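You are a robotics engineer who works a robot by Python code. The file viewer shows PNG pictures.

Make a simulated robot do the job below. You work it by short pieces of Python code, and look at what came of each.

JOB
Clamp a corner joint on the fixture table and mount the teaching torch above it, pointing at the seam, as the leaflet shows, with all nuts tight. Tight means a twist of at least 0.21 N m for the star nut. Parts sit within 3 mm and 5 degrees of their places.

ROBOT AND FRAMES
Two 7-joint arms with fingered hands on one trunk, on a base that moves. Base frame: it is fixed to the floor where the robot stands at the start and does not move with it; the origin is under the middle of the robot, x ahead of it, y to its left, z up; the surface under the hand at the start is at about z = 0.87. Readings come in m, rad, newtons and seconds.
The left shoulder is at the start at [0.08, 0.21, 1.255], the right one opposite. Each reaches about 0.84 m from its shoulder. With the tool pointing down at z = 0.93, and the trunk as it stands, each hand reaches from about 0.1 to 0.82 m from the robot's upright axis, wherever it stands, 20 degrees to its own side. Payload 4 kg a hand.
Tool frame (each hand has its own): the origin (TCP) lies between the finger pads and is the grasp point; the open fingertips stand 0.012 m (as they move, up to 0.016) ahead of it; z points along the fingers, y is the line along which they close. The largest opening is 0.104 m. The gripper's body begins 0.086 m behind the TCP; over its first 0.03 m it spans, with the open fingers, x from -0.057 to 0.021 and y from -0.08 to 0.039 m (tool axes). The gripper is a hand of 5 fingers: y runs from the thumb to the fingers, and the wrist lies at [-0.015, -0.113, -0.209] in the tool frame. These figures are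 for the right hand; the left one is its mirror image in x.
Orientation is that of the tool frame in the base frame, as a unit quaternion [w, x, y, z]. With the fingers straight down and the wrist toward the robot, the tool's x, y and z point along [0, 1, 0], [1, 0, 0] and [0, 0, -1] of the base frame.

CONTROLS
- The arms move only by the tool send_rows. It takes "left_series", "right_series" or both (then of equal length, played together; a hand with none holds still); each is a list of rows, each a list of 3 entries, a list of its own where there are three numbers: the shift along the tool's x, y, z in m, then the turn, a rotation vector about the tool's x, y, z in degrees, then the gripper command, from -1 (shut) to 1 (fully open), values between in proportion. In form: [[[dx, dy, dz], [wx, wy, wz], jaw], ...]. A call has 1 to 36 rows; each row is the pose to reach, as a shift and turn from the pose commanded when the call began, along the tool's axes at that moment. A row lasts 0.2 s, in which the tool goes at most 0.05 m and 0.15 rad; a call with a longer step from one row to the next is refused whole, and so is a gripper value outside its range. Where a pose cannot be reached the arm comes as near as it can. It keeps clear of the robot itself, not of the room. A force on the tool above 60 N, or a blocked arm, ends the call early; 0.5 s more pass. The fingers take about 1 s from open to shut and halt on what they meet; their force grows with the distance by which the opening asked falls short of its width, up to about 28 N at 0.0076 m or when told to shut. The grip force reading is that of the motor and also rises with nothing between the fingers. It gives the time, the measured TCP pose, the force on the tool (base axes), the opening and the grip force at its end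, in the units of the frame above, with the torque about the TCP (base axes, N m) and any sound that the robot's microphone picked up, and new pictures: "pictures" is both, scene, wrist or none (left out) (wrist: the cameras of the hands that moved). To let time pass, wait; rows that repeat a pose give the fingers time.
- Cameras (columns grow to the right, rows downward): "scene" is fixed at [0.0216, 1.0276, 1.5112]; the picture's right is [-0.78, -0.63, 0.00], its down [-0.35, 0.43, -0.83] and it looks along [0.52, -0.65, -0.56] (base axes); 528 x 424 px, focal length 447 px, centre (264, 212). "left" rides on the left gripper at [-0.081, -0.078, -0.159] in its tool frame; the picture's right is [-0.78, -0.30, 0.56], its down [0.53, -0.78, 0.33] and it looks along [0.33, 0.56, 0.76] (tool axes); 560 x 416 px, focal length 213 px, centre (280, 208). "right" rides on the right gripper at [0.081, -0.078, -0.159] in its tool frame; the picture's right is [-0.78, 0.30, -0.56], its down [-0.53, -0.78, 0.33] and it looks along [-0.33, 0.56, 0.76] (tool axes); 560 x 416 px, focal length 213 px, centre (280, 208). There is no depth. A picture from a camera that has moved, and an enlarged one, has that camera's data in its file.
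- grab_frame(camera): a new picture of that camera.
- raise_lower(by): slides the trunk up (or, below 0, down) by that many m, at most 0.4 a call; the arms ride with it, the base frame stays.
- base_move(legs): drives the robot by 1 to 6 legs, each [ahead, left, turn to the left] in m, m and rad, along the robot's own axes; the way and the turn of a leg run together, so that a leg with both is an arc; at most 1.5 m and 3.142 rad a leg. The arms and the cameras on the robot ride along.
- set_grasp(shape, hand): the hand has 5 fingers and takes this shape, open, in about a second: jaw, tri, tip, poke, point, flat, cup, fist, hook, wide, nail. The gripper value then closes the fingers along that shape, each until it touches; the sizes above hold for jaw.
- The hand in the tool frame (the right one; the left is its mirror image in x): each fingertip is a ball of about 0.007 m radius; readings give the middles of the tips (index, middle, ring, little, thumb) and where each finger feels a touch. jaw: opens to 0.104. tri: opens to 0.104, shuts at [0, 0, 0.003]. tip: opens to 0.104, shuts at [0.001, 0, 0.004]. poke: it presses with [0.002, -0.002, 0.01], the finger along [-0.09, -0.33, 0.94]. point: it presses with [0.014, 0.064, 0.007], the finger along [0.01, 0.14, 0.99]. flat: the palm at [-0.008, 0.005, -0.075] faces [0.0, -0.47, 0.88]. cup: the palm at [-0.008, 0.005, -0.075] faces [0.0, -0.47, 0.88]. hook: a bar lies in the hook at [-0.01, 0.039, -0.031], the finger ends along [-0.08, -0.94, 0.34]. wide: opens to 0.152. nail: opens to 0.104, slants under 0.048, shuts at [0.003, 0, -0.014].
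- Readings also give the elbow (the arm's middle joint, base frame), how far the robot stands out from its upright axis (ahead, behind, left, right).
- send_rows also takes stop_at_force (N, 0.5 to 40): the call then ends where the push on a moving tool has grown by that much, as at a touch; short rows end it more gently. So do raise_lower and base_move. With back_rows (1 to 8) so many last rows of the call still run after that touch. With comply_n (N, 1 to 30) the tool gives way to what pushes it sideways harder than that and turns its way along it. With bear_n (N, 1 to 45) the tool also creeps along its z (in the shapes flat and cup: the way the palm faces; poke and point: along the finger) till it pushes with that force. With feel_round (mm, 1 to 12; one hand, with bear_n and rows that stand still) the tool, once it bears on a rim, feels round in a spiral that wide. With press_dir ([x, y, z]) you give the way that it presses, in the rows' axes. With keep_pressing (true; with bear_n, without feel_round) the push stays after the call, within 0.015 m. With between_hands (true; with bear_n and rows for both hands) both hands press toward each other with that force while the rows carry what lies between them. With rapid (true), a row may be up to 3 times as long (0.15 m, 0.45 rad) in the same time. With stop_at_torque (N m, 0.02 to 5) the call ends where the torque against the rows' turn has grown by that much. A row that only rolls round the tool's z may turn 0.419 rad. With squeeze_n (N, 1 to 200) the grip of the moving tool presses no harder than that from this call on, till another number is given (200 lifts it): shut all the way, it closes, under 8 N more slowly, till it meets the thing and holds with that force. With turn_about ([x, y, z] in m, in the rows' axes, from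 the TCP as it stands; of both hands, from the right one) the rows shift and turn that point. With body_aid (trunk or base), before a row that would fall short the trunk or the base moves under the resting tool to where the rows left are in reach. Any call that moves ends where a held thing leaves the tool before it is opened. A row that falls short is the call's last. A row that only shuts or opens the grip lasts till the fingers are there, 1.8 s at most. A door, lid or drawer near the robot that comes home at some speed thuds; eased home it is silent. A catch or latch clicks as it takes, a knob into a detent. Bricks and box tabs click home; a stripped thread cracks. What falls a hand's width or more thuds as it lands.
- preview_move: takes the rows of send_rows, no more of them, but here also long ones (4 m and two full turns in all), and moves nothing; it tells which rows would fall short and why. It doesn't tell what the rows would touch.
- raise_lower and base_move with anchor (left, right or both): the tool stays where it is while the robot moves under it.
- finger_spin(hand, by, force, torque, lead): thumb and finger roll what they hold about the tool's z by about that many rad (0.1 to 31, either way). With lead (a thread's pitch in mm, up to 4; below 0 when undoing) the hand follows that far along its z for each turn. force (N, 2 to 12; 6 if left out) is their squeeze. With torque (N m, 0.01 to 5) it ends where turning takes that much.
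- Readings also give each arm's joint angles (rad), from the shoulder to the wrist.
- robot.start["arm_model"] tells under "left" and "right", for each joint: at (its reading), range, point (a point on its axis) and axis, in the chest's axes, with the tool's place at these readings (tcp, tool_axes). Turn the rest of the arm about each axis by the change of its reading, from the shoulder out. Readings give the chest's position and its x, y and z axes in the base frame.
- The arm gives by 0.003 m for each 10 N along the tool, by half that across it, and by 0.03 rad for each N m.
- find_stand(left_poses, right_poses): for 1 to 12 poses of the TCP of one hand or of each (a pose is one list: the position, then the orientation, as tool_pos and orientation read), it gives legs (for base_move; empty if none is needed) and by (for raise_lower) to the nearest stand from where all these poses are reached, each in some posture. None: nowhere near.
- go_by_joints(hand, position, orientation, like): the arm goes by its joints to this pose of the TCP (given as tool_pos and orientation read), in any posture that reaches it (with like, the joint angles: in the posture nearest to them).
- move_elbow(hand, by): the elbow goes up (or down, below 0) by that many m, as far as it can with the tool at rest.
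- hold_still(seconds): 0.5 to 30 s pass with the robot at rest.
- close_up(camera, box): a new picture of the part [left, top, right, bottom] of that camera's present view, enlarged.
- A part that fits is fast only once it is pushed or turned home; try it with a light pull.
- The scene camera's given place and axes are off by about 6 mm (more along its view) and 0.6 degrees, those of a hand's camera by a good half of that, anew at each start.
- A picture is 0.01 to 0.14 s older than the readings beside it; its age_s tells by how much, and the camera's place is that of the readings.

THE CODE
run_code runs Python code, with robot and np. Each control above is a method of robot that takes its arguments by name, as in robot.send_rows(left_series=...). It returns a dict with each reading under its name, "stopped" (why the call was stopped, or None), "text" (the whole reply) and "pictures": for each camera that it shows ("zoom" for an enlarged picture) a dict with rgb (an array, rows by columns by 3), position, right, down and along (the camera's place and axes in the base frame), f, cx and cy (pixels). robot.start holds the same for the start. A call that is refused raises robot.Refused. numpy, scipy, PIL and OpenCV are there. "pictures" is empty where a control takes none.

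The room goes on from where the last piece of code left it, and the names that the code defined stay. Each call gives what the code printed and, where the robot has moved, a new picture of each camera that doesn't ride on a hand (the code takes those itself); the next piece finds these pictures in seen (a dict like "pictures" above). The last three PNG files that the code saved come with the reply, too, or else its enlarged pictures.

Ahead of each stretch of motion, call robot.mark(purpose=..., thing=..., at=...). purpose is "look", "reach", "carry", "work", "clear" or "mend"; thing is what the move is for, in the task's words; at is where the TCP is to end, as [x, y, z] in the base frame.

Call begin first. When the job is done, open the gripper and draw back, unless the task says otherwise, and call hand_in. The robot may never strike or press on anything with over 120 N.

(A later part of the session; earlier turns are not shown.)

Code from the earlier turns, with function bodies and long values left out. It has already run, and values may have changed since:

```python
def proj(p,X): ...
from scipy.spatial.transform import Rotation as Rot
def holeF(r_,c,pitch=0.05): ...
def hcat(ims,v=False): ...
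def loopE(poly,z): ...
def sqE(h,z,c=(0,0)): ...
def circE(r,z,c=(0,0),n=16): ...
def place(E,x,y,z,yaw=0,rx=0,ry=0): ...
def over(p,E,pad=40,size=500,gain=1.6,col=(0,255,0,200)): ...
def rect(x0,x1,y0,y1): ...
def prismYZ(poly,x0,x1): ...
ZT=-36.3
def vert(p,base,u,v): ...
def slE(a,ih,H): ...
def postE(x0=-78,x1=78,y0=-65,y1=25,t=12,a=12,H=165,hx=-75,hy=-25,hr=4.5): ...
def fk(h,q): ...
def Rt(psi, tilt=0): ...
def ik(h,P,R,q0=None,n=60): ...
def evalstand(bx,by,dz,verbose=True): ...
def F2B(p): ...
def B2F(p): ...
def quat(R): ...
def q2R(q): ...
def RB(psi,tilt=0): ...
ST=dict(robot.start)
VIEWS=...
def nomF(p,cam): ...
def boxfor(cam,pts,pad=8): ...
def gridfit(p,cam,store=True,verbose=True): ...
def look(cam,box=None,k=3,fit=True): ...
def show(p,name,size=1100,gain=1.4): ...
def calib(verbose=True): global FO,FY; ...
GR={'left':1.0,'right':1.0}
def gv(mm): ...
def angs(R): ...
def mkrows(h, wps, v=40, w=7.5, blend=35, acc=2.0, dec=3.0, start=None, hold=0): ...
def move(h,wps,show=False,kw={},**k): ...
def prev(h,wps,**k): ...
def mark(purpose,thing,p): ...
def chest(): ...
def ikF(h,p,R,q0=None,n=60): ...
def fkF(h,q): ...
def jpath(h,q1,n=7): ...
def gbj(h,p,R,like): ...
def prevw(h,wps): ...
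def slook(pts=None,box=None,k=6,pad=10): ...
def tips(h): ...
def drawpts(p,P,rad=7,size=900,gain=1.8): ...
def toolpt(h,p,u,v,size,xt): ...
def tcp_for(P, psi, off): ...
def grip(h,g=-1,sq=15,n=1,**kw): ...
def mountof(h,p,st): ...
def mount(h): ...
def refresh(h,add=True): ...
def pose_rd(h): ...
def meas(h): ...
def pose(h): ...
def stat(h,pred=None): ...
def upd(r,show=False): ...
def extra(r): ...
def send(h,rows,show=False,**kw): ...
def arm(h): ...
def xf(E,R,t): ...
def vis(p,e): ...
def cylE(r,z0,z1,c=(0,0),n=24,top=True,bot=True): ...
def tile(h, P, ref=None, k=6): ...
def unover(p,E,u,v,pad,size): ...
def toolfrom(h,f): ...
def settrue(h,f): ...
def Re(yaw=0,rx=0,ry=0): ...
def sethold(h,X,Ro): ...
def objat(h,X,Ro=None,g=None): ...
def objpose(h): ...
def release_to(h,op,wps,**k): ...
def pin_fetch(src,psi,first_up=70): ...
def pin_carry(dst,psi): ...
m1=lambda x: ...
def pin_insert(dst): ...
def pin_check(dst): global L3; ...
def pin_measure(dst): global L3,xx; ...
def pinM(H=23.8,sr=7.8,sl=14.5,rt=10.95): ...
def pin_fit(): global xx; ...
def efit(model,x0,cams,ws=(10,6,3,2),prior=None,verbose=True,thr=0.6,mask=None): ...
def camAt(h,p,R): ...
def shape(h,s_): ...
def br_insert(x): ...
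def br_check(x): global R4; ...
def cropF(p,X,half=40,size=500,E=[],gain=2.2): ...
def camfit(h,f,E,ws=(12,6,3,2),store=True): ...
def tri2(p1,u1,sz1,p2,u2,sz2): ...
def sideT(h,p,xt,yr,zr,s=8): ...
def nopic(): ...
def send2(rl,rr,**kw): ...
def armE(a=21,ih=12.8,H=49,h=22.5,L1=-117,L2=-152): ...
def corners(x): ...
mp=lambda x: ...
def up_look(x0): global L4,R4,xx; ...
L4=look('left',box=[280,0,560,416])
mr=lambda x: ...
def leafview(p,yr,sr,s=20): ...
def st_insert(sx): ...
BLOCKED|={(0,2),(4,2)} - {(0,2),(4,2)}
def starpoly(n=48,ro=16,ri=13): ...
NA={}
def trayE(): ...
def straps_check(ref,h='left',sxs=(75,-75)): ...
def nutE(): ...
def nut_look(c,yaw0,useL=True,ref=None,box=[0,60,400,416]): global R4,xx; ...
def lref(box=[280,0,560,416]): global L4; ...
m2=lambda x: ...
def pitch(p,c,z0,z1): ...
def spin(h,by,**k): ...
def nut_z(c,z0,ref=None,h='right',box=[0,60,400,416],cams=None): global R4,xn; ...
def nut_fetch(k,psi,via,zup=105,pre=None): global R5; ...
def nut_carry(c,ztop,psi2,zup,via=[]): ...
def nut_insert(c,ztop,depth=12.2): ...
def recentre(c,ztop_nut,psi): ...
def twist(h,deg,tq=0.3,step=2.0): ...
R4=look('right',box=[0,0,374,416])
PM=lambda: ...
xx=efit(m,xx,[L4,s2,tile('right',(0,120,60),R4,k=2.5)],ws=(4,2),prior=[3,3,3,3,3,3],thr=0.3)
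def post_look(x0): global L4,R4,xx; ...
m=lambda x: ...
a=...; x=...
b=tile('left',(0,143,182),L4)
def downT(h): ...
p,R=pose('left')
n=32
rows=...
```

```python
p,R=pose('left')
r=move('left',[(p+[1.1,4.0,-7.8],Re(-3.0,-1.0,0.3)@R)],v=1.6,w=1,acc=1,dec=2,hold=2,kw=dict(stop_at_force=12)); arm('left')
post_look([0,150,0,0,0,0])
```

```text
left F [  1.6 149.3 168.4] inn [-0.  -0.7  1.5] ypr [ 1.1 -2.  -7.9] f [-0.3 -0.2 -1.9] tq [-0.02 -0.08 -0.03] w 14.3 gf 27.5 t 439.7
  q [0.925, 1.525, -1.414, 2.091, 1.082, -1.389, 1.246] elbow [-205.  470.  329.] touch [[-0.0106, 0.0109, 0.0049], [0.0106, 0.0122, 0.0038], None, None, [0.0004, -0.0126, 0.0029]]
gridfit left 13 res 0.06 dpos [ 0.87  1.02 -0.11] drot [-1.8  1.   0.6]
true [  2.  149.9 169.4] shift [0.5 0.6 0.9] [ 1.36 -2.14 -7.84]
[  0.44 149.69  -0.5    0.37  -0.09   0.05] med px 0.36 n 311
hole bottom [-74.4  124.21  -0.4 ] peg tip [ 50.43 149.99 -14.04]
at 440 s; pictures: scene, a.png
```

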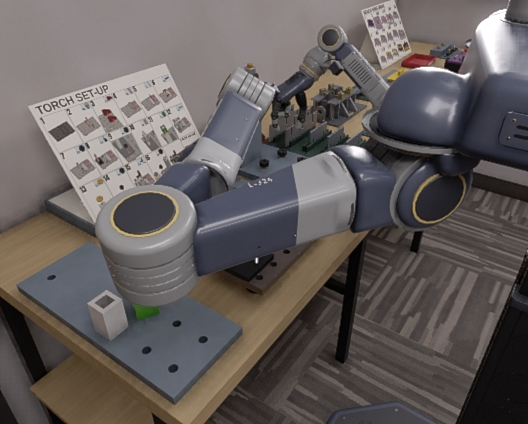

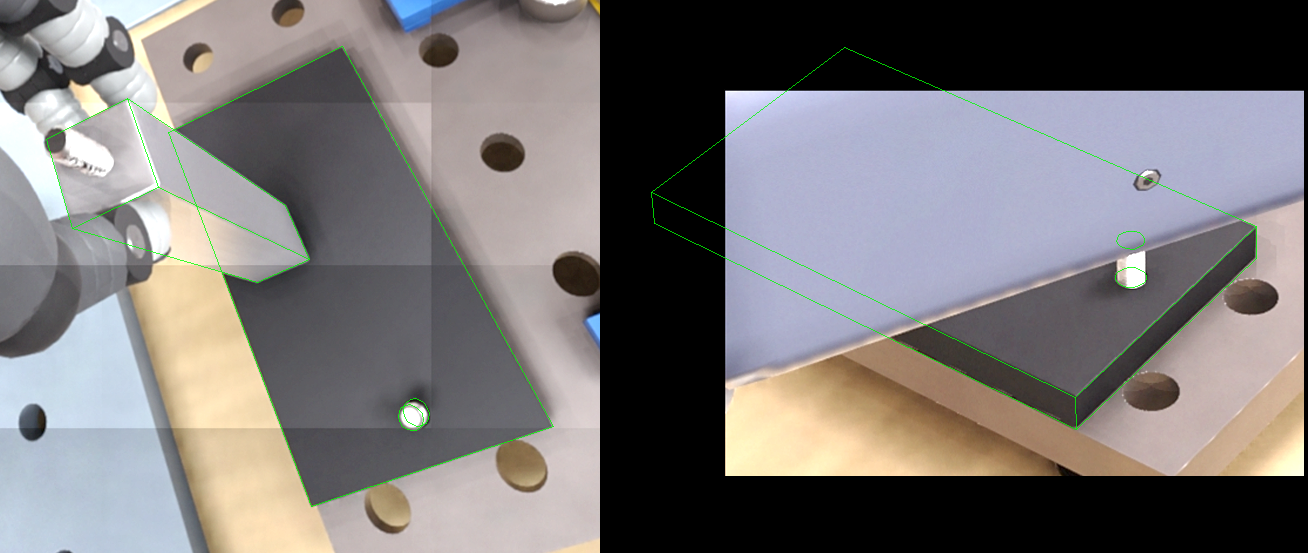

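```python
BLOCKED|={(1,0),(2,0),(3,0),(1,1),(2,1),(3,1)}
p,R=pose('left'); LP=(55,370,135)
mark('clear','post with base',LP)
release_to('left',42,[((p[0],p[1],240),None),((40,290,235),-20),(LP,-35,gv(58))],blend=[12,50],acc=2); arm('left')
lref(); calib()
m=lambda x: place(PM(),*x[:6]); xpost=efit(m,[0.3,149.8,0,0.2,0,0],[L4],ws=(6,4,2),prior=[2,2,.1,2,.1,.1],thr=0.3)
show(L4,'b.png',600)
r=prevw('right',[((111,-365,70),33),((111,-365,-16),33),((111,-365,110),33),((-75,-50,115),25),((-75,125,105),25),((-75,125,30),25),((-75,125,30),-10)])
```

```text
left F [ 54.9 370.3 132. ] inn [-0.1  0.3 -3. ] ypr [-35.    0.4   0. ] f [0.  0.7 0.4] tq [-0.01  0.01  0.01] w 58.8 gf 0.0 t 444.4
  q [1.318, 1.272, -1.271, 1.525, 1.55, -1.262, -0.494] elbow [-319.  499.  254.] touch None
gridfit left 5 res 0.02 dpos [-0.11 -0.49  0.02] drot [-1.4  0.9 -0.1]
true [ 54.5 369.9 131.6] shift [-0.4 -0.4 -0.4] [-34.92   0.41  -0.05]
F [0.5611 0.3655 0.9089] 0.07118270220873425 L [ 0.0006 -0.003  -0.0002 -0.0116 -0.0086 -0.0024] R [ 0.0037  0.0008 -0.0029  0.0043  0.0001 -0.0034]
rms [0.56 0.63 0.48 0.93 0.8  1.04]
[[-0.9 -0.1  0.2 -0.6  0.8  0. ]
 [ 0.   1.1 -0.1  0.5 -1.  -0. ]
 [ 0.1  0.6 -0.4 -0.4  1.7 -1.6]
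 [-0.6 -0.4  0.3  1.8 -1.  -0.3]]
[  0.27 149.98   0.04   0.31   0.02  -0.03] med px 0.39 n 201
every row is in reach
right fingertips at the last pose, as now bent (base frame): [[0.505, 0.481, 0.935], [0.472, 0.476, 0.986], [0.468, 0.46, 0.995], [0.466, 0.449, 1.001], [0.449, 0.487, 0.936]]
at 444 s; pictures: scene, b.png
```

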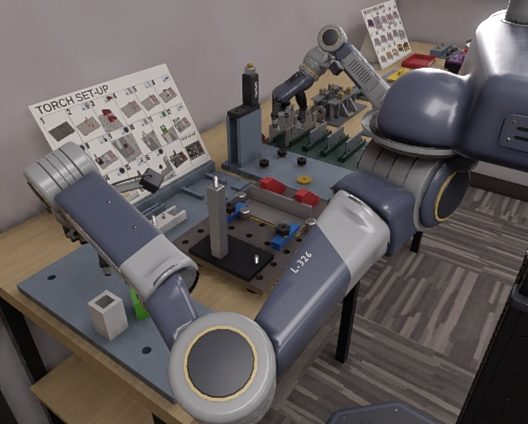

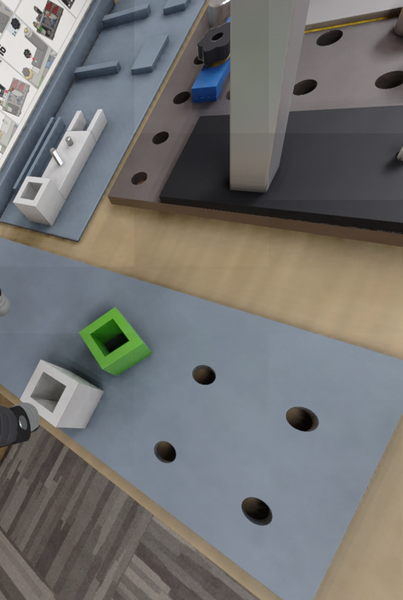

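```python
print(len(VIEWS)); 
idx=[i for i,v in enumerate(VIEWS) if v['cam']=='left' and v['t'][2]>0.31 and -0.12<v['t'][0]<-0.04 and 0.03<v['t'][1]<0.11]; print(idx)
for i in idx: VIEWS[i]['w']=0.0
calib()
def fingers_check(h):
    ims=[]
    p=robot.grab_frame(camera=h)['pictures'][h]; f=nomF(p,h); P,R=toolfrom(h,f)
    T=np.array(ST[h+'_fingertips'])@R.T*1000+P
    for i in (0,4): ims.append(drawpts(tile(h,T[i],f),[T[i]],size=380))
    return ims
hcat(fingers_check('left')+fingers_check('right')).save('a.png')
```

```text
68
[55, 57, 58, 59, 60, 61, 62, 63, 64, 65, 66, 67]
F [0.5609 0.3655 0.9072] 0.0711967719567934 L [ 0.0017 -0.0024  0.001  -0.0115 -0.0085 -0.0024] R [ 0.0027  0.0014 -0.0017  0.0043  0.0001 -0.0034]
rms [0.52 0.58 0.46 0.8  0.68 0.96]
[[-0. -0.  0. -0.  0. -0.]
 [-0.  0. -0.  0. -0. -0.]
 [ 0.  0. -0. -0.  0. -0.]
 [-0. -0.  0.  0. -0. -0.]]
at 444 s; pictures: a.png
```

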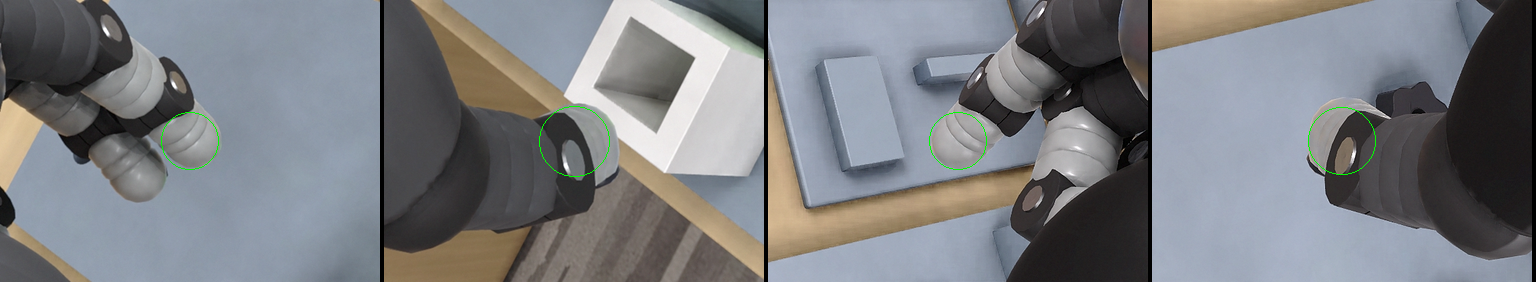

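```python
def calib(*a,**k): pass
stat('right')
nut_fetch('D',NA['D'][3]+30,[],pre=[])
def nut_look(c,yaw0,box=[0,60,400,416],extraE=None,second='scene'):
    global R4,xx
    R4=look('right',box=box)
    if extraE is not None: R4=camfit('right',R4,extraE,ws=(6,3,2),store=False)
    settrue('right',R4); X,Ro=objpose('right'); print(X)
    cams=[tile('right',X-[0,0,8],R4)]
    if second=='scene': cams.append(slook([X-[0,0,10]]))
    elif second=='left': cams.append(tile('left',X-[0,0,10],L4))
    m=lambda x: place(nutE(),*x[:6])
    xx=efit(m,[*X,yaw0,0,0],cams,ws=(16,10,5,3,2),prior=[3,3,1.5,8,4,4],thr=0.35); E=m(xx); hcat([over(c_,E+circE(4,c[2],c[:2]),size=500,gain=2.5) for c_ in cams]).save('a.png')
if ST['right_grip_width']>0.018:
    yw=nut_carry((-75,125),26.3,25,110,via=[((-75,-60,115),25)]); nut_look((-75,125,26.3),yw)
```

```text
right F [  95.8 -252.4  131. ]  ypr [49.8  0.1 -0.1] f [ 0.4 -0.7 -0.1] tq [-0.04 -0.01 -0.02] w 41.7 gf 0.1 t 444.4
right F [ 110.7 -366.2  -15.9] inn [ 0.2 -0.2  0.2] ypr [32.8  0.1  0.1] f [-0.6 -0.3 -0.5] tq [-0.01 -0.02  0.02] w 41.7 gf 0.0 t 446.7
  q [0.78, 0.721, -0.424, 1.121, 0.815, -1.403, -0.955] elbow [-248. -334.  111.] touch None
[-0.09 -0.48  0.49 -0.09  0.07 -0.03] med px 0.22 n 226
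true [ 111.  -366.1  -16.4] shift [ 0.3  0.1 -0.5] [32.92  0.34  0.11]
nut in tool [ 0.2  0.7 -2.5]
right F [ 110.8 -366.2  -16.1] inn [-0.4 -0.2  0.7] ypr [32.9  0.3  0.1] f [-0.2 -0.2  0. ] tq [ 0.02 -0.01 -0.03] w 24.5 gf 10.4 t 448.2
  q [0.78, 0.721, -0.424, 1.121, 0.815, -1.405, -0.953] elbow [-248. -334.  111.] touch [[-0.0001, 0.0134, 0.0037], None, None, None, [0.0005, -0.0165, 0.0019]]
in hand [ 0.18  0.9  -2.2 ] axis [ 0.002  0.005 -1.   ]
right F [-73.  125.5  52.9] inn [ 2.5  0.5 -1.2] ypr [25.1  0.1  0. ] f [ 0.2 -0.7  0. ] tq [ 0.01 -0.01 -0.02] w 23.6 gf 10.1 t 453.8
  q [-0.208, 0.602, -0.941, 1.794, 0.056, -1.663, 0.757] elbow [-215. -183.   96.] touch [[0.0002, 0.0148, 0.0042], None, None, None, [0.0003, -0.0152, 0.0037]]
gridfit: too few 4
true [-72.1 126.4  51.3] shift [ 0.9  0.9 -1.6] [25.24 -0.08 -0.09]
[-72.8368 126.1706  53.4624]
[-72.47 126.15  54.27 -10.86  -1.88   0.32] med px 0.47 n 175
at 454 s; pictures: scene, a.png
```

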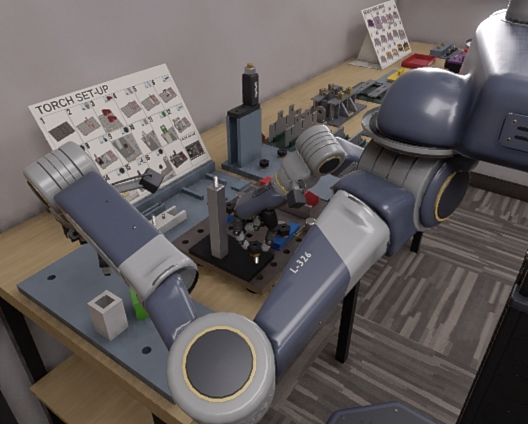

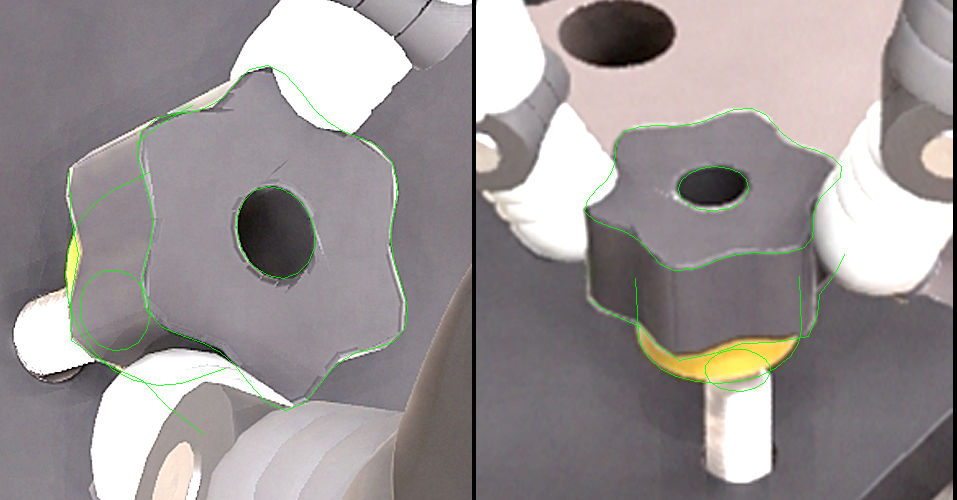

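```python
def FIX(): return loopE(rect(-125,125,-175,175),0)+sum([circE(8,0,holeF(r_,c)[:2]*1000) for r_ in range(5) for c in range(7) if (r_,c) not in BLOCKED],[])+place(PM()[:24],0.3,149.95,0,0.3)
nut_look((-75,125,26.3),-10.8,extraE=FIX()+cylE(3.9,13,24,(-75,125),top=False,bot=False))
```

```text
gridfit: too few 4
[ 0.02 -0.19 -1.05 -0.07 -0.09  0.14] med px 0.4 n 375
true [-72.2 126.7  52.3] shift [-0.1  0.3  1.1] [25.1  -0.13  0.01]
[-72.9292 126.4275  54.5157]
[-72.21 126.35  54.8  -10.93  -2.23   0.53] med px 0.43 n 181
at 454 s; pictures: a.png
```

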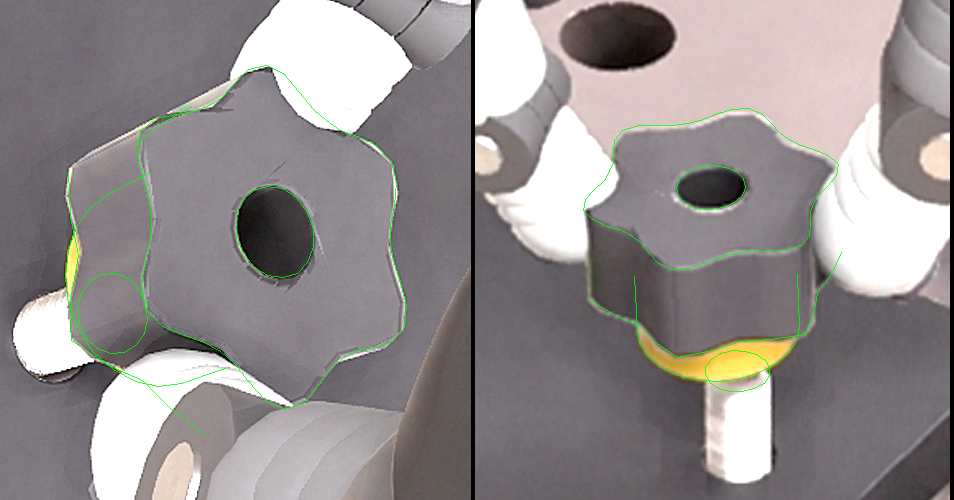

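```python
r=nut_insert((-75,125),26.3); nut_look((-75,125,26.3),xx[3],extraE=FIX())
```

```text
in hand [-0.29 -0.19 -2.48] axis [ 0.026  0.028 -0.999]
right F [-74.9 125.2  34.6] inn [ 0.  -0.4  1.2] ypr [24.8  1.6  1.3] f [1.7 0.6 0.2] tq [-0.   -0.04  0.01] w 23.7 gf 10.0 t 457.0
  q [-0.168, 0.518, -0.974, 1.81, -0.009, -1.581, 0.763] elbow [-234. -194.   87.] touch [[0.0003, 0.0145, 0.004], None, None, None, [0.0004, -0.0165, 0.0028]]
gridfit right 5 res 0.14 dpos [-0.4  -0.04 -0.15] drot [-1.5  0.5 -1.3]
[ 0.39 -0.13 -0.7  -0.19 -0.01 -0.1 ] med px 0.38 n 295
true [-75.1 125.1  34.9] shift [-0.2 -0.1  0.3] [24.66  1.61  1.28]
[-75.2042 124.7116  37.4022]
[-75.15 125.05  37.97 -11.21  -0.8   -0.78] med px 0.39 n 175
at 457 s; pictures: scene, a.png
```

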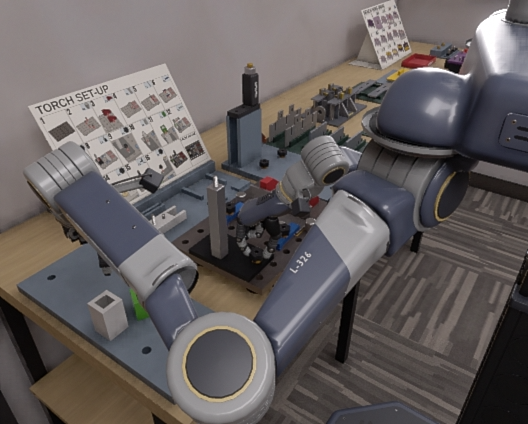

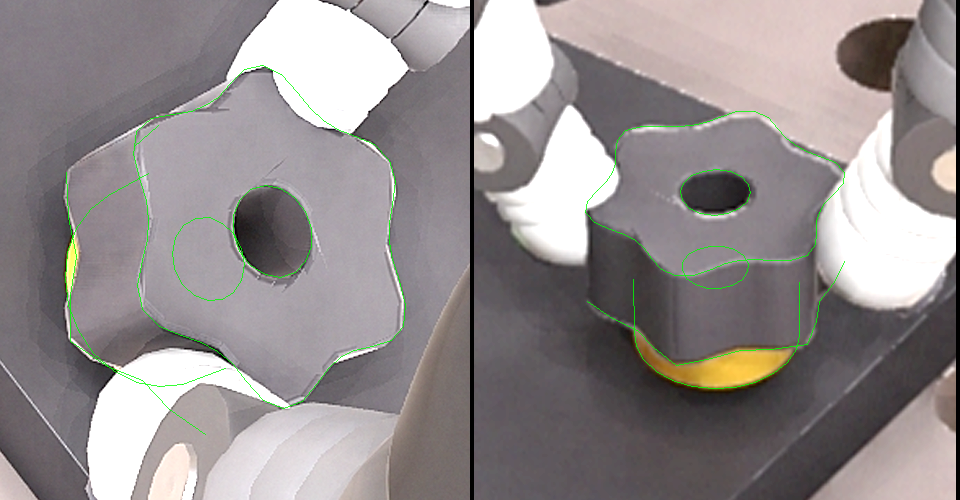

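```python
mark('work','star nut: run down and tighten',(-75,125,31))
r=spin('right',19,lead=1.25,force=6); arm('right')
def nut_state(c,z0,extraE):
    global R4
    R4=look('right',box=[0,60,400,416]); R4=camfit('right',R4,extraE,ws=(6,3,2),store=False); settrue('right',R4)
    nut_z(c,z0,cams=[tile('right',(*c,z0-8),R4),slook([(*c,z0-10)])]).save('a.png')
nut_state((-75,125),34.5,FIX())
```

```text
| fingers rolled: 18.588 strokes: 27
{'stopped': None, 't': 542.0, 'fingers rolled': 18.588, 'strokes': 27}
right F [-73.3 131.7  32.2]  ypr [-5.   1.   2.7] f [ 0.5  0.4 -0. ] tq [0.03 0.03 0.  ] w 40.4 gf 0.0 t 542.0
  q [-0.525, 0.55, -0.723, 1.646, -0.279, -1.827, 1.208] elbow [-242. -141.   87.] touch None
gridfit: too few 4
[-0.96  1.39  1.18  0.08  0.04 -0.05] med px 0.27 n 383
true [-73.2 131.3  31.2] shift [ 0.2 -0.4 -1. ] [-5.01  1.03  2.62]
[-75.18 125.07  34.04  38.96  -0.77  -0.28] med px 0.49 n 192
at 542 s; pictures: scene, a.png
```

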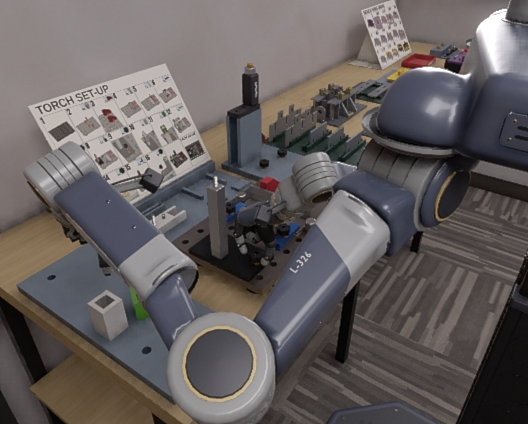

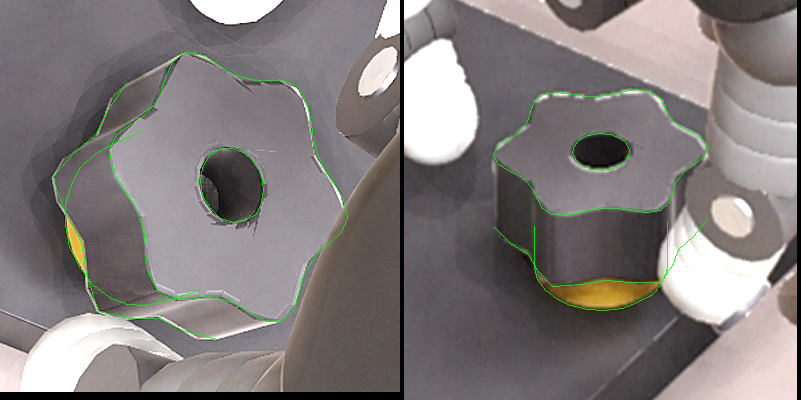

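```python
def tighten(c,ztop,psi,extraE,tq=0.3):
    P=tcp_for((*c,ztop-3.0),psi,(0,-0.8,0))
    move('right',[(P,psi)],v=4,w=5,acc=1,dec=2,hold=1)
    grip('right',-1,24); arm('right')
    return twist('right',60,tq)
r=tighten((-75,125),34.04,9,FIX())
nut_state((-75,125),34.1,FIX())
```

```text
right F [-73.7 125.3  31.2] inn [1.1 0.3 0.4] ypr [ 9.2 -0.   0.1] f [-0.7 -0.  -0.1] tq [-0.02  0.01 -0.01] w 40.4 gf 0.2 t 543.3
right F [-73.7 125.1  31.3] inn [-0.1 -0.4  0.3] ypr [ 9.1 -0.1  0.1] f [-0.1 -0.8  0.4] tq [ 0.03  0.04 -0.02] w 21.5 gf 24.1 t 544.8
  q [-0.429, 0.51, -0.749, 1.716, -0.199, -1.735, 0.944] elbow [-245. -157.   82.] touch [[0.0008, 0.0145, 0.0036], None, None, None, [0.0, -0.0161, 0.0026]]
STOPPED stopped in row 12 (right hand): the torque grew by the amount asked; the commanded pose is now the measured one
  | stopped in row 12 (right hand): the torque grew by the amount asked; the commanded pose is now the measured one
right F [-73.7 124.1  31.2]  ypr [-12.5  -0.2  -0.2] f [-1.  -3.  -0.1] tq [-0.   -0.03  0.32] w 20.8 gf 24.1 t 549.2
  q [-0.59, 0.597, -0.677, 1.573, -0.293, -1.934, 1.288] elbow [-235. -123.   92.] touch [[0.0004, 0.0136, 0.0042], None, None, None, [0.0005, -0.0164, 0.0026]]
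gridfit: too few 3
[ 0.39  0.27  0.36  0.08  0.08 -0.08] med px 0.31 n 419
true [-73.9 124.   30.2] shift [-0.2 -0.1 -1. ] [-12.42  -0.16  -0.2 ]
[-75.07 124.96  33.75  29.34  -1.11  -0.54] med px 0.41 n 184
at 549 s; pictures: scene, a.png
```

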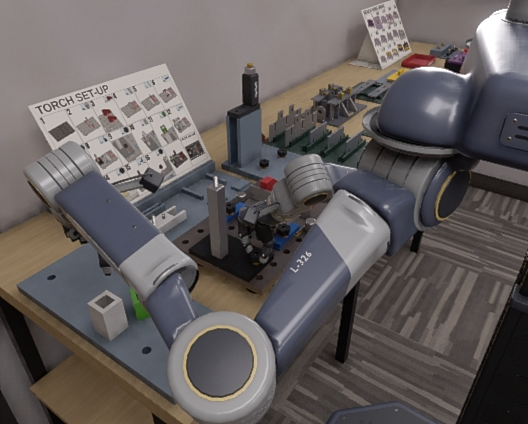

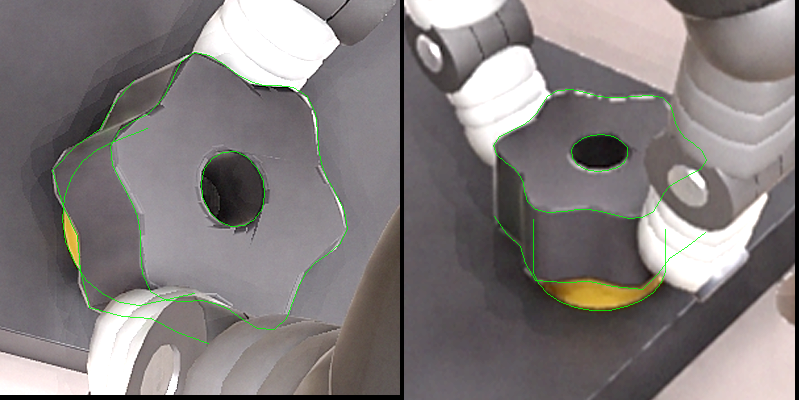

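```python
def Rr(h,psi,roll,tilt=0): return Rt(psi,tilt)@Rot.from_rotvec([0,np.radians(-roll if h=='left' else roll),0]).as_matrix()
for roll in (40,50):
  for nm,p,psi in [('pick',(64,387,21),0),('up',(0,150,270),0),('down',(0,150,68),0),('gpick',(48,319,-4),-29.6),('gdown',(0,150,113),0)]:
    q,e,mg,el=ikF('left',p,Rr('left',psi,roll),ST['left_joint angles']); print(roll,nm,q.round(2),round(e,4),round(mg,2),fkF('left',q)[2][3].round(0))
R50=Rr('left',0,48)
r=prevw('left',[((64,387,90),R50),((64,387,21),R50),((64,380,270),R50),((0,150,275),R50),((0,150,68),R50)])
pts=np.array([(0,150,176),(0,150,250),(0,150,12),(0,0,150)])/1000
for p,psi in [((55,-286,130),90),((55,-250,200),90),((55,-200,200),80),((55,-250,220),100)]:
    print(p,psi,proj(camAt('right',p,Rt(psi)),pts).round(0).tolist(),ikF('right',p,Rt(psi))[2])
```

```text
40 pick [ 1.22  0.75 -0.82  1.14  1.38 -1.34 -0.29] 0.0 0.65 [-317.  406.  120.]
40 up [ 1.16  1.27 -1.05  2.05  1.45 -1.25  1.02] 0.0 0.52 [-274.  487.  252.]
40 down [ 1.46  0.51 -1.45  1.97  0.97 -1.15  0.46] 0.0 0.41 [-374.  364.   86.]
40 gpick [ 1.05  0.92 -1.07  0.89  1.69 -1.47 -0.66] 0.0 0.53 [-270.  429.  159.]
40 gdown [ 1.32  0.59 -1.28  2.03  1.01 -1.25  0.58] 0.0 0.54 [-349.  382.   97.]
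50 pick [ 1.18  0.76 -0.77  0.98  1.52 -1.39 -0.34] 0.0 0.62 [-308.  406.  122.]
50 up [ 1.19  1.07 -1.    2.04  1.46 -1.25  0.95] 0.0 0.53 [-289.  465.  197.]
50 down [ 1.49  0.29 -1.29  1.89  1.08 -1.25  0.25] 0.0 0.38 [-384.  302.   61.]
50 gpick [ 0.94  0.94 -0.97  0.65  1.76 -1.59 -0.71] 0.0 0.42 [-245.  419.  163.]
50 gdown [ 1.22  0.32 -0.99  1.97  1.06 -1.37  0.37] 0.0 0.6 [-358.  305.   62.]
every row is in reach
left fingertips at the last pose, as now bent (base frame): [[0.587, 0.507, 0.978], [0.586, 0.519, 0.966], [0.54, 0.571, 0.993], [0.538, 0.584, 0.989], [0.514, 0.51, 0.973]]
(55, -286, 130) 90 [[342.0, 13.0], [380.0, -37.0], [288.0, 84.0], [315.0, 58.0]] 0.38235079223928503
(55, -250, 200) 90 [[311.0, 55.0], [341.0, 17.0], [268.0, 112.0], [281.0, 104.0]] 0.3406893164725908
(55, -200, 200) 80 [[277.0, 42.0], [306.0, -6.0], [238.0, 109.0], [250.0, 109.0]] 0.47649066752196023
(55, -250, 220) 100 [[329.0, 89.0], [358.0, 58.0], [285.0, 134.0], [295.0, 127.0]] 0.22981414709728987
at 549 s; pictures: scene
```

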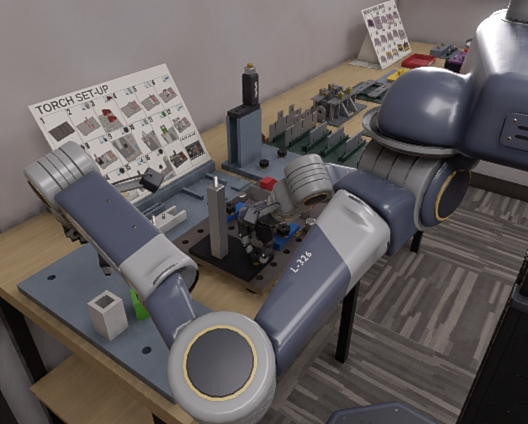

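```python
p,R=pose('right'); RP=(55,-250,200)
r=prevw('right',[((p[0],p[1],100),0),((-75,-40,130),30),(RP,90)])
g=gv(42); GR['right']=g
rr=[[[0,0,0],[0,0,-4.0],g]]*2+mkrows('right',[((p[0]-3,p[1],105),0),((-72,-40,135),30),(RP,90)],blend=[30,50])
RG=Rr('left',-0.25,45); P=tcp_for((64.4,387.4,17),RG,(1,0,3.5))
rl=mkrows('left',[(P+[0,0,65],RG,gv(58)),(P+[0,0,28],RG)],blend=15,v=25,w=5)
mark('reach','grey sleeve (right hand draws back)',P)
r=send2(rl,rr)
R4=look('right',box=[93,0,466,416]); R4=camfit('right',R4,FIX(),ws=(6,3,2),store=False); settrue('right',R4)
L5=look('left',fit=False); GS=lambda: slE(21,12.75,69.5); GN=lambda: slE(21,12.75,44.5)
L5=camfit('left',L5,place(GS(),64.4,387.4,ZT,-0.25)+place(GN(),47.64,318.76,ZT,-29.6)+FIX(),store=False); settrue('left',L5); print(tips('left').round(1))
hcat([show(R4,None,600),drawpts(L5,tips('left'),size=900)]).save('a.png')
```

```text
every row is in reach
right fingertips at the last pose, as now bent (base frame): [[0.628, 0.136, 1.103], [0.639, 0.116, 1.165], [0.656, 0.117, 1.172], [0.669, 0.115, 1.178], [0.633, 0.099, 1.103]]
left F [ 63.8 389.1  48. ] inn [-1.2 -0.2 -0.3] ypr [ -0.3  -0.  -45. ] f [-0.1 -0.4 -0.2] tq [ 0.04 -0.03  0.02] w 58.9 gf 0.0 t 553.4
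  q [1.356, 0.953, -1.206, 1.126, 1.78, -1.203, -0.258] elbow [-339.  461.  166.] touch None
right F [  54.3 -250.5  200. ] inn [-1.4 -0.9 -0.1] ypr [89.8 -0.1  0. ] f [-0.3 -0.4 -0.2] tq [-0.02  0.04 -0.01] w 41.4 gf 0.0 t 553.4
  q [0.716, 1.206, -0.654, 1.213, 1.489, -2.012, -1.14] elbow [-176. -391.  230.] touch None
gridfit right 11 res 0.03 dpos [-1.99  0.14 -0.39] drot [0.5 0.8 0.1]
[-0.04 -0.07 -0.05  0.01 -0.01 -0.02] med px 0.12 n 610
true [  52.  -250.6  199.3] shift [-2.3 -0.1 -0.7] [89.57 -0.11  0.07]
[-1.04 -0.33 -1.33  0.1  -0.03 -0.02] med px 0.31 n 536
true [ 64.2 388.9  48.9] shift [ 0.4 -0.1  0.8] [ -0.44  -0.11 -44.92]
[[100.2 379.6  51.5]
 [100.  391.4  40.4]
 [ 57.6 445.2  69.9]
 [ 57.4 459.   67.2]
 [ 28.2 387.4  46.4]]
at 553 s; pictures: scene, a.png
```

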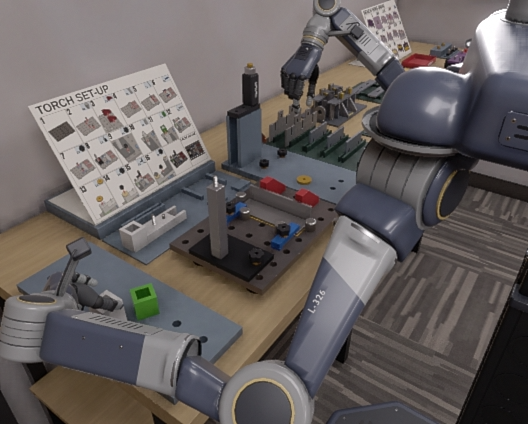

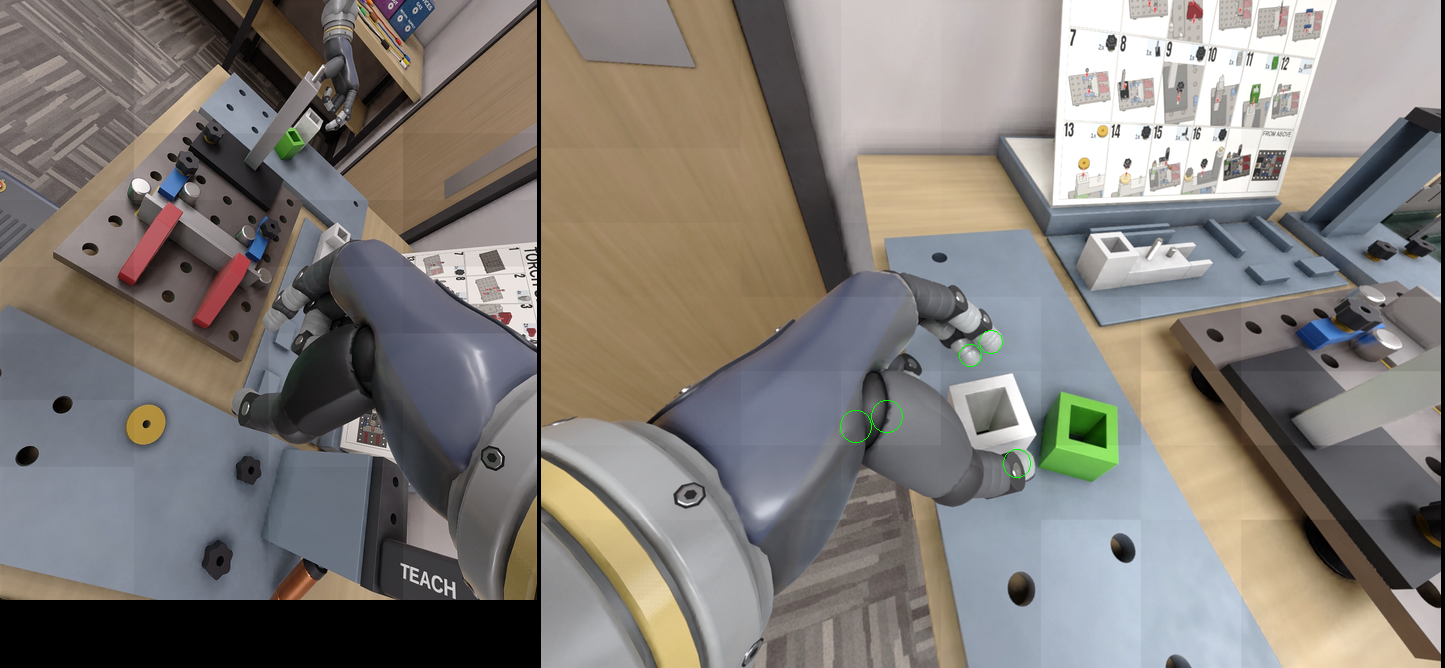

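```python
P=tcp_for((64.4,387.8,17),RG,(1,0,3.5))
r=move('left',[(P,RG)],v=12,acc=1,dec=2,hold=1,kw=dict(stop_at_force=8))
grip('left',-1,14); arm('left')
p,R=pose('left'); sethold('left',(64.4,387.4,ZT),Re(-0.25))
PX=(0.3,149.95); PY=0.3
T=objat('left',(*PX,186),Re(PY))
def sl_look(E_,z,yaw=PY,useR=True):
    global L4,R4,xx
    L4=look('left',box=[186,60,560,416]); L4=camfit('left',L4,FIX(),ws=(6,3,2),store=False); settrue('left',L4); X,Ro=objpose('left'); print(X)
    H=E_[0][0][2]; cams=[tile('left',X+[0,0,H/2],L4,k=3.3)]
    if useR:
        R4=look('right',box=[93,0,466,278]); R4=camfit('right',R4,FIX(),ws=(6,3,2),store=False); cams.append(tile('right',X+[0,0,H/2],R4))
    cams.append(slook([X+[0,0,H/2]]))
    m=lambda x: place(E_,*x[:6]); e=Rot.from_matrix(Ro).as_euler('xyz',degrees=True)
    xx=efit(m,[*X,e[2],e[0],e[1]],cams,ws=(16,10,5,3,2),prior=[3,3,2,4,4,4]); hcat([over(c,m(xx)+place(sqE(12.15,176),*PX,0,PY),size=480,gain=1.5) for c in cams]).save('a.png')
mark('carry','grey sleeve',objat('left',(*PX,12),Re(PY))[0])
if ST['left_grip_width']>0.03:
    r=move('left',[((p[0],p[1],120),None),((25,260,275),T[1]),((T[0][0],T[0][1],275),T[1]),T],blend=[40,40,15],v=35); arm('left')
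    sl_look(GS(),186)
```

```text
left F [ 63.9 389.3  20. ] inn [-1.  -0.6 -0.4] ypr [ -0.1  -0.  -45. ] f [-0.2 -0.1  0.4] tq [-0.01 -0.03  0.02] w 58.9 gf 0.1 t 554.9
left F [ 63.5 389.1  19.9] inn [-0.8 -0.5 -0.2] ypr [ -0.   -0.1 -45. ] f [ 0.4 -0.1  0.2] tq [ 0.02 -0.01  0.04] w 37.1 gf 13.6 t 556.2
  q [1.342, 0.906, -1.203, 1.072, 1.763, -1.182, -0.323] elbow [-336.  450.  162.] touch [[-0.0087, 0.0187, 0.0042], [0.0089, 0.0184, 0.0042], None, None, [0.0004, -0.0236, 0.0032]]
in hand [38.51  0.99 40.93] axis [-0.707 -0.001 -0.708]
left F [ -0.6 151.7 242.4] inn [-0.   0.3  0.4] ypr [  0.6   0.1 -45.1] f [-0.4  0.2 -2.2] tq [ 0.02 -0.    0.01] w 36.1 gf 13.7 t 559.7
  q [1.318, 1.288, -1.26, 2.082, 1.503, -0.998, 0.983] elbow [-318.  504.  259.] touch [[-0.0076, 0.0197, 0.0039], [0.0089, 0.0186, 0.0038], None, None, [0.0001, -0.0235, 0.0033]]
gridfit left 10 res 0.05 dpos [-0.15  0.34 -0.92] drot [-0.2  2.6 -0. ]
[ 0.45  0.23 -0.92 -0.12  0.08 -0.04] med px 0.28 n 377
true [ -1.2 151.9 243. ] shift [-0.6  0.1  0.6] [  0.73   0.08 -45.13]
[ -0.1243 150.0563 186.8465]
gridfit right 13 res 0.04 dpos [-2.1   0.22 -0.07] drot [ 0.2  0.7 -0.2]
[-0.12  0.    0.08 -0.02 -0.03 -0.02] med px 0.13 n 609
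[ -3.57 150.12 186.6   -0.15  -0.51   0.22] med px 0.37 n 421
at 560 s; pictures: scene, a.png
```

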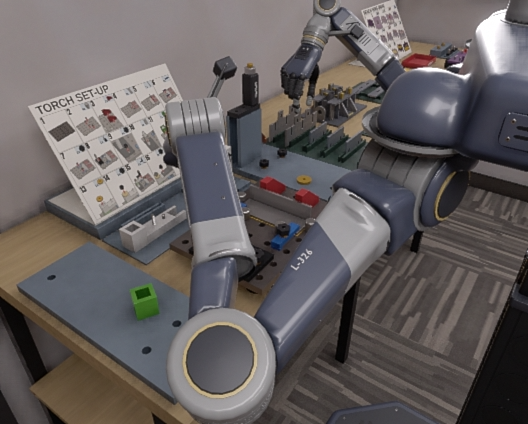

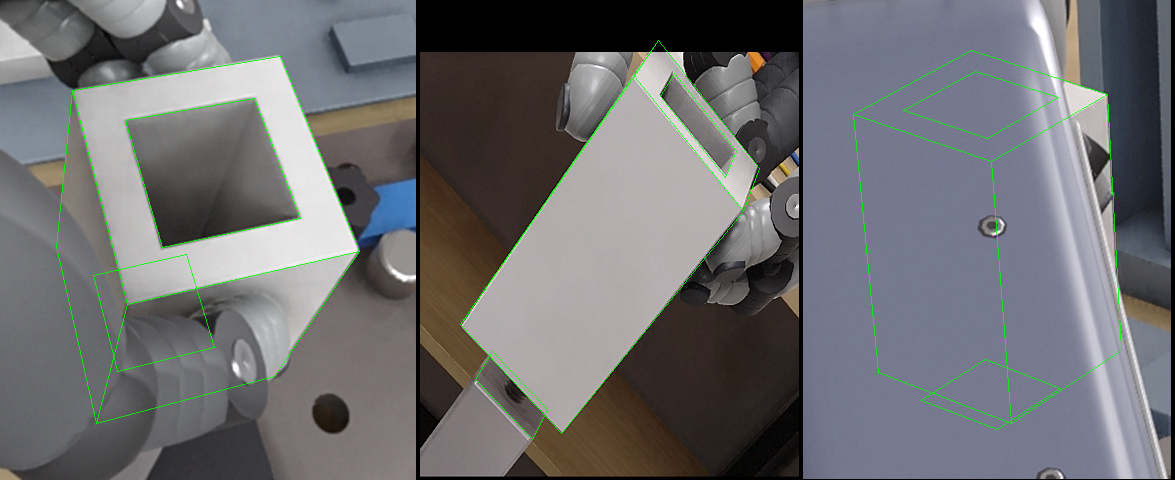

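```python
import inspect
print(stat('left')); print(stat('right'))
print(xx, PX, PY)
nopic()
```

```text
left F [ -0.7 151.9 242.5]  ypr [  0.6   0.2 -45.2] f [-0.4  0.2 -2.2] tq [ 0.02 -0.    0.01] w 36.1 gf 13.7 t 559.7
None
right F [  53.6 -251.3  199.9]  ypr [89.5 -0.2  0. ] f [-0.7 -0.1 -1.1] tq [-0.04  0.02  0.01] w 41.4 gf 0.0 t 559.7
None
[ -3.5673 150.1164 186.6012  -0.1544  -0.5115   0.2202] (0.3, 149.95) 0.3
at 560 s; pictures: n.png
```

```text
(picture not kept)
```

```python
sethold('left',xx[:3],Re(*xx[3:6]))
mark('carry','grey sleeve',objat('left',(*PX,12),Re(PY))[0])
r=move('left',[objat('left',(*PX,181),Re(PY))],v=0.03)
stat('left')
sl_look(GS(),181)
print(xx)
```

```text
in hand [38.48 -3.13 40.64] axis [-0.703  0.008 -0.711]
Traceback (most recent call last):
  File "code131", line 4, in <module>
    r=move('left',[objat('left',(*PX,181),Re(PY))],v=0.03)
  File "code20", line 40, in move
    def move(h,wps,show=False,kw={},**k): return send(h,mkrows(h,wps,**k),show,**kw)
                                                 ~~~~^^^^^^^^^^^^^^^^^^^^^^^^^^^^^^^
  File "code35", line 29, in send
    r=upd(robot.send_rows(**{h+'_series':rows},**kw),show); GR[h]=rows[-1][2]
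          ~~~~~~~~~~~~~~~^^^^^^^^^^^^^^^^^^^^^^^^^^^
Refused: the rows must be a list of 1 to 36 entries
at 560 s; pictures: none, as the robot has not moved
```

```python
print(objat('left',(*PX,181),Re(PY)), pose('left'))
print(len(mkrows('left',[objat('left',(*PX,181),Re(PY))],v=0.03)))
nopic()
```

```text
(array([  2.9714, 151.2407, 236.9723]), array([[-0.0076,  0.9998,  0.0184],
       [ 0.7107,  0.0184, -0.7033],
       [-0.7035,  0.0077, -0.7107]]), None) (array([ -0.6694, 151.8848, 242.5492]), array([[-0.0047,  0.9999,  0.0101],
       [ 0.7044,  0.0105, -0.7097],
       [-0.7098,  0.0038, -0.7044]]))
226
at 560 s; pictures: n.png
```

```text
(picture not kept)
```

```python
r=move('left',[objat('left',(*PX,181),Re(PY))],v=4)
sl_look(GS(),181)
print(xx)
```

```text
left F [  2.2 151.  236.6] inn [-1.5 -0.5 -0.7] ypr [  0.9   0.3 -44.6] f [ 0.4 -0.4 -2.5] tq [-0.01 -0.01  0.  ] w 36.1 gf 14.6 t 560.8
gridfit left 11 res 0.03 dpos [0.64 0.14 0.9 ] drot [-0.8  0.   0.7]
[-0.01 -0.07 -0.63 -0.06 -0.02 -0.04] med px 0.28 n 368
true [  2.7 151.2 237.6] shift [0.5 0.2 1. ] [  0.74   0.05 -44.45]
[ -0.3861 150.1507 181.6476]
gridfit right 13 res 0.03 dpos [-2.07  0.2  -0.14] drot [ 0.2  0.6 -0.2]
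[-0.29  0.02  0.14 -0.02 -0.07 -0.02] med px 0.13 n 594
[  0.42 149.99 181.19  -0.19   0.06   0.18] med px 0.32 n 414
[  0.4223 149.9923 181.1938  -0.1852   0.0608   0.1827]
at 561 s; pictures: scene, a.png
```

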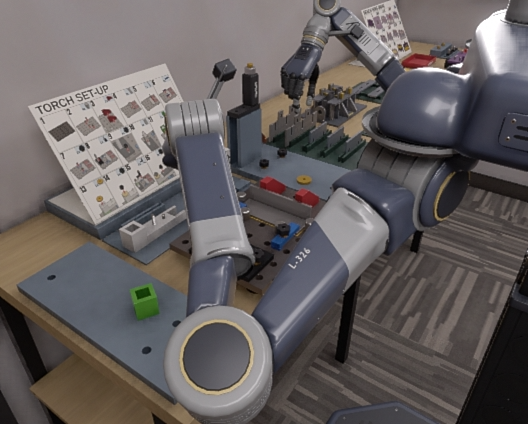

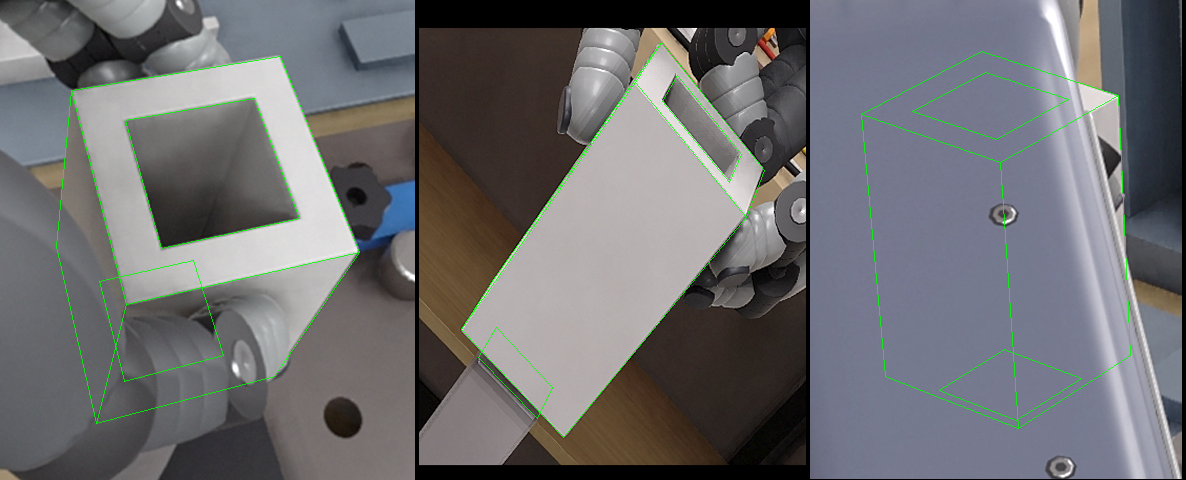

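```python
sethold('left',xx[:3],Re(*xx[3:6]))
r=move('left',[objat('left',(*PX,110),Re(PY))],v=4,kw=dict(stop_at_force=5))
print(r['stopped'], objpose('left')[0]); arm('left')
L5=look('left',fit=False); R5=look('right',fit=False)
from PIL import Image
hcat([Image.fromarray(L5['rgb']),Image.fromarray(R5['rgb'])]).save('a.png')
```

```text
in hand [38.68 -2.32 41.08] axis [-0.701  0.004 -0.713]
left F [  2.3 151.3 166.1] inn [-0.1  0.2 -0.7] ypr [  1.3   0.2 -44.5] f [ 0.5 -1.2 -1.3] tq [-0.02  0.02 -0.01] w 34.1 gf 13.9 t 565.3
None [  0.2539 150.0665 109.6431]
  q [1.386, 1.108, -1.501, 2.073, 1.293, -0.88, 0.888] elbow [-341.  488.  217.] touch [[-0.0084, 0.0187, 0.0036], [0.0087, 0.0181, 0.0036], None, None, [0.0, -0.0231, 0.0031]]
at 565 s; pictures: scene
```

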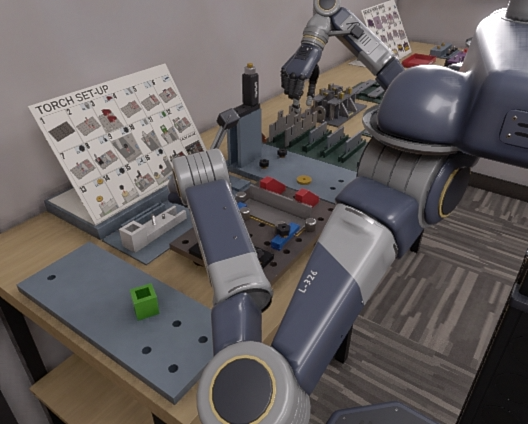

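```python
L5=look('left',fit=False); R5=look('right',fit=False)
print(type(L5),L5['rgb'].shape)
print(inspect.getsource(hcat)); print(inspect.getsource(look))
hcat([Image.fromarray(L5['rgb']),Image.fromarray(R5['rgb'])]).save('b.png')
```

```text
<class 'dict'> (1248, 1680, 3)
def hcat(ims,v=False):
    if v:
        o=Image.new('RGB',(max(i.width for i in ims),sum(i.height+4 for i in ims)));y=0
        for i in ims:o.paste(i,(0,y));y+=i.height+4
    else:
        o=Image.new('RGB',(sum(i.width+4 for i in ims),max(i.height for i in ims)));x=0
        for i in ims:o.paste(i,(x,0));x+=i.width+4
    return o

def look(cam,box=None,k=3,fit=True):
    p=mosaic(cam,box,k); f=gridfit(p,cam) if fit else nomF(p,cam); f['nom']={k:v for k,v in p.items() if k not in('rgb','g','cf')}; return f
at 565 s; pictures: none, as the robot has not moved
```

```python
def sm(v,w=640):
    im=Image.fromarray(v['rgb']); return im.resize((w,int(im.height*w/im.width)),Image.LANCZOS)
hcat([sm(L5),sm(R5)]).save('a.png')
```

```text
at 565 s; pictures: a.png
```

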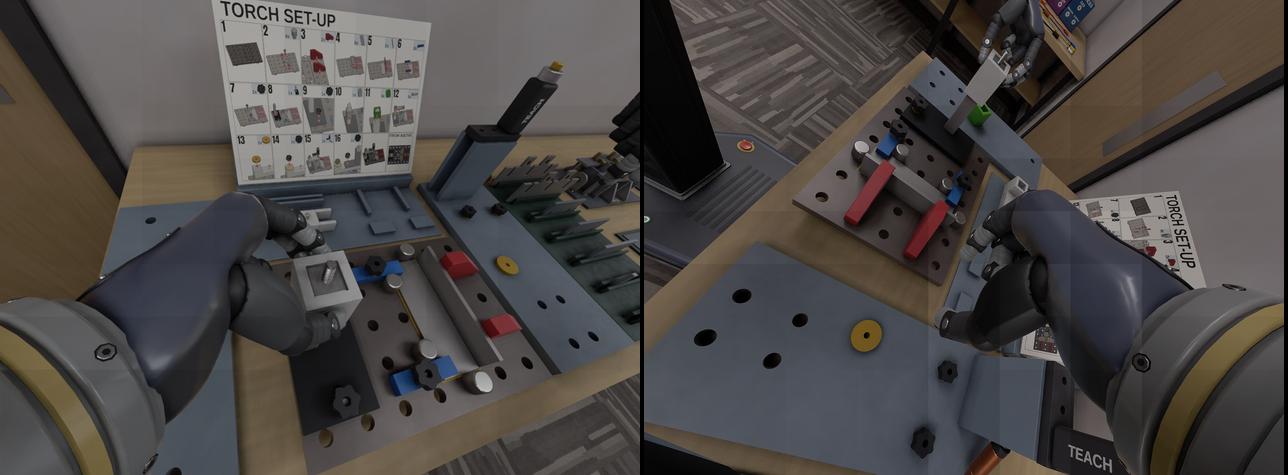

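```python
r=move('left',[objat('left',(*PX,9),Re(PY))],v=4.5,kw=dict(stop_at_force=5))
print(r['stopped'], objpose('left')[0]); arm('left')
L5=look('left',fit=False,k=2); R5=look('right',fit=False,k=2)
hcat([sm(L5),sm(R5)]).save('a.png')
```

```text
STOPPED stopped in row 25 (left hand): the force on the tool changed by as much as was asked; the commanded pose now lies on the row's line, as far along as the tool got
  | stopped in row 25 (left hand): the force on the tool changed by as much as was asked; the commanded pose now lies on the row's line, as far along as the tool got
left F [  3.6 150.4  68.1]  ypr [  1.4   0.3 -44.5] f [ 0.8 -0.3 -0.1] tq [0.02 0.01 0.  ] w 34.5 gf 14.2 t 570.9
stopped in row 25 (left hand): the force on the tool changed by as much as was asked; the commanded pose now lies on the row's line, as far along as the tool got [  1.5949 149.2098  11.7138]
  q [1.491, 0.93, -1.773, 1.953, 1.178, -0.703, 0.682] elbow [-371.  462.  173.] touch [[-0.008, 0.0192, 0.0039], [0.0095, 0.018, 0.0027], None, None, [-0.0004, -0.0236, 0.003]]
at 571 s; pictures: scene, a.png
```

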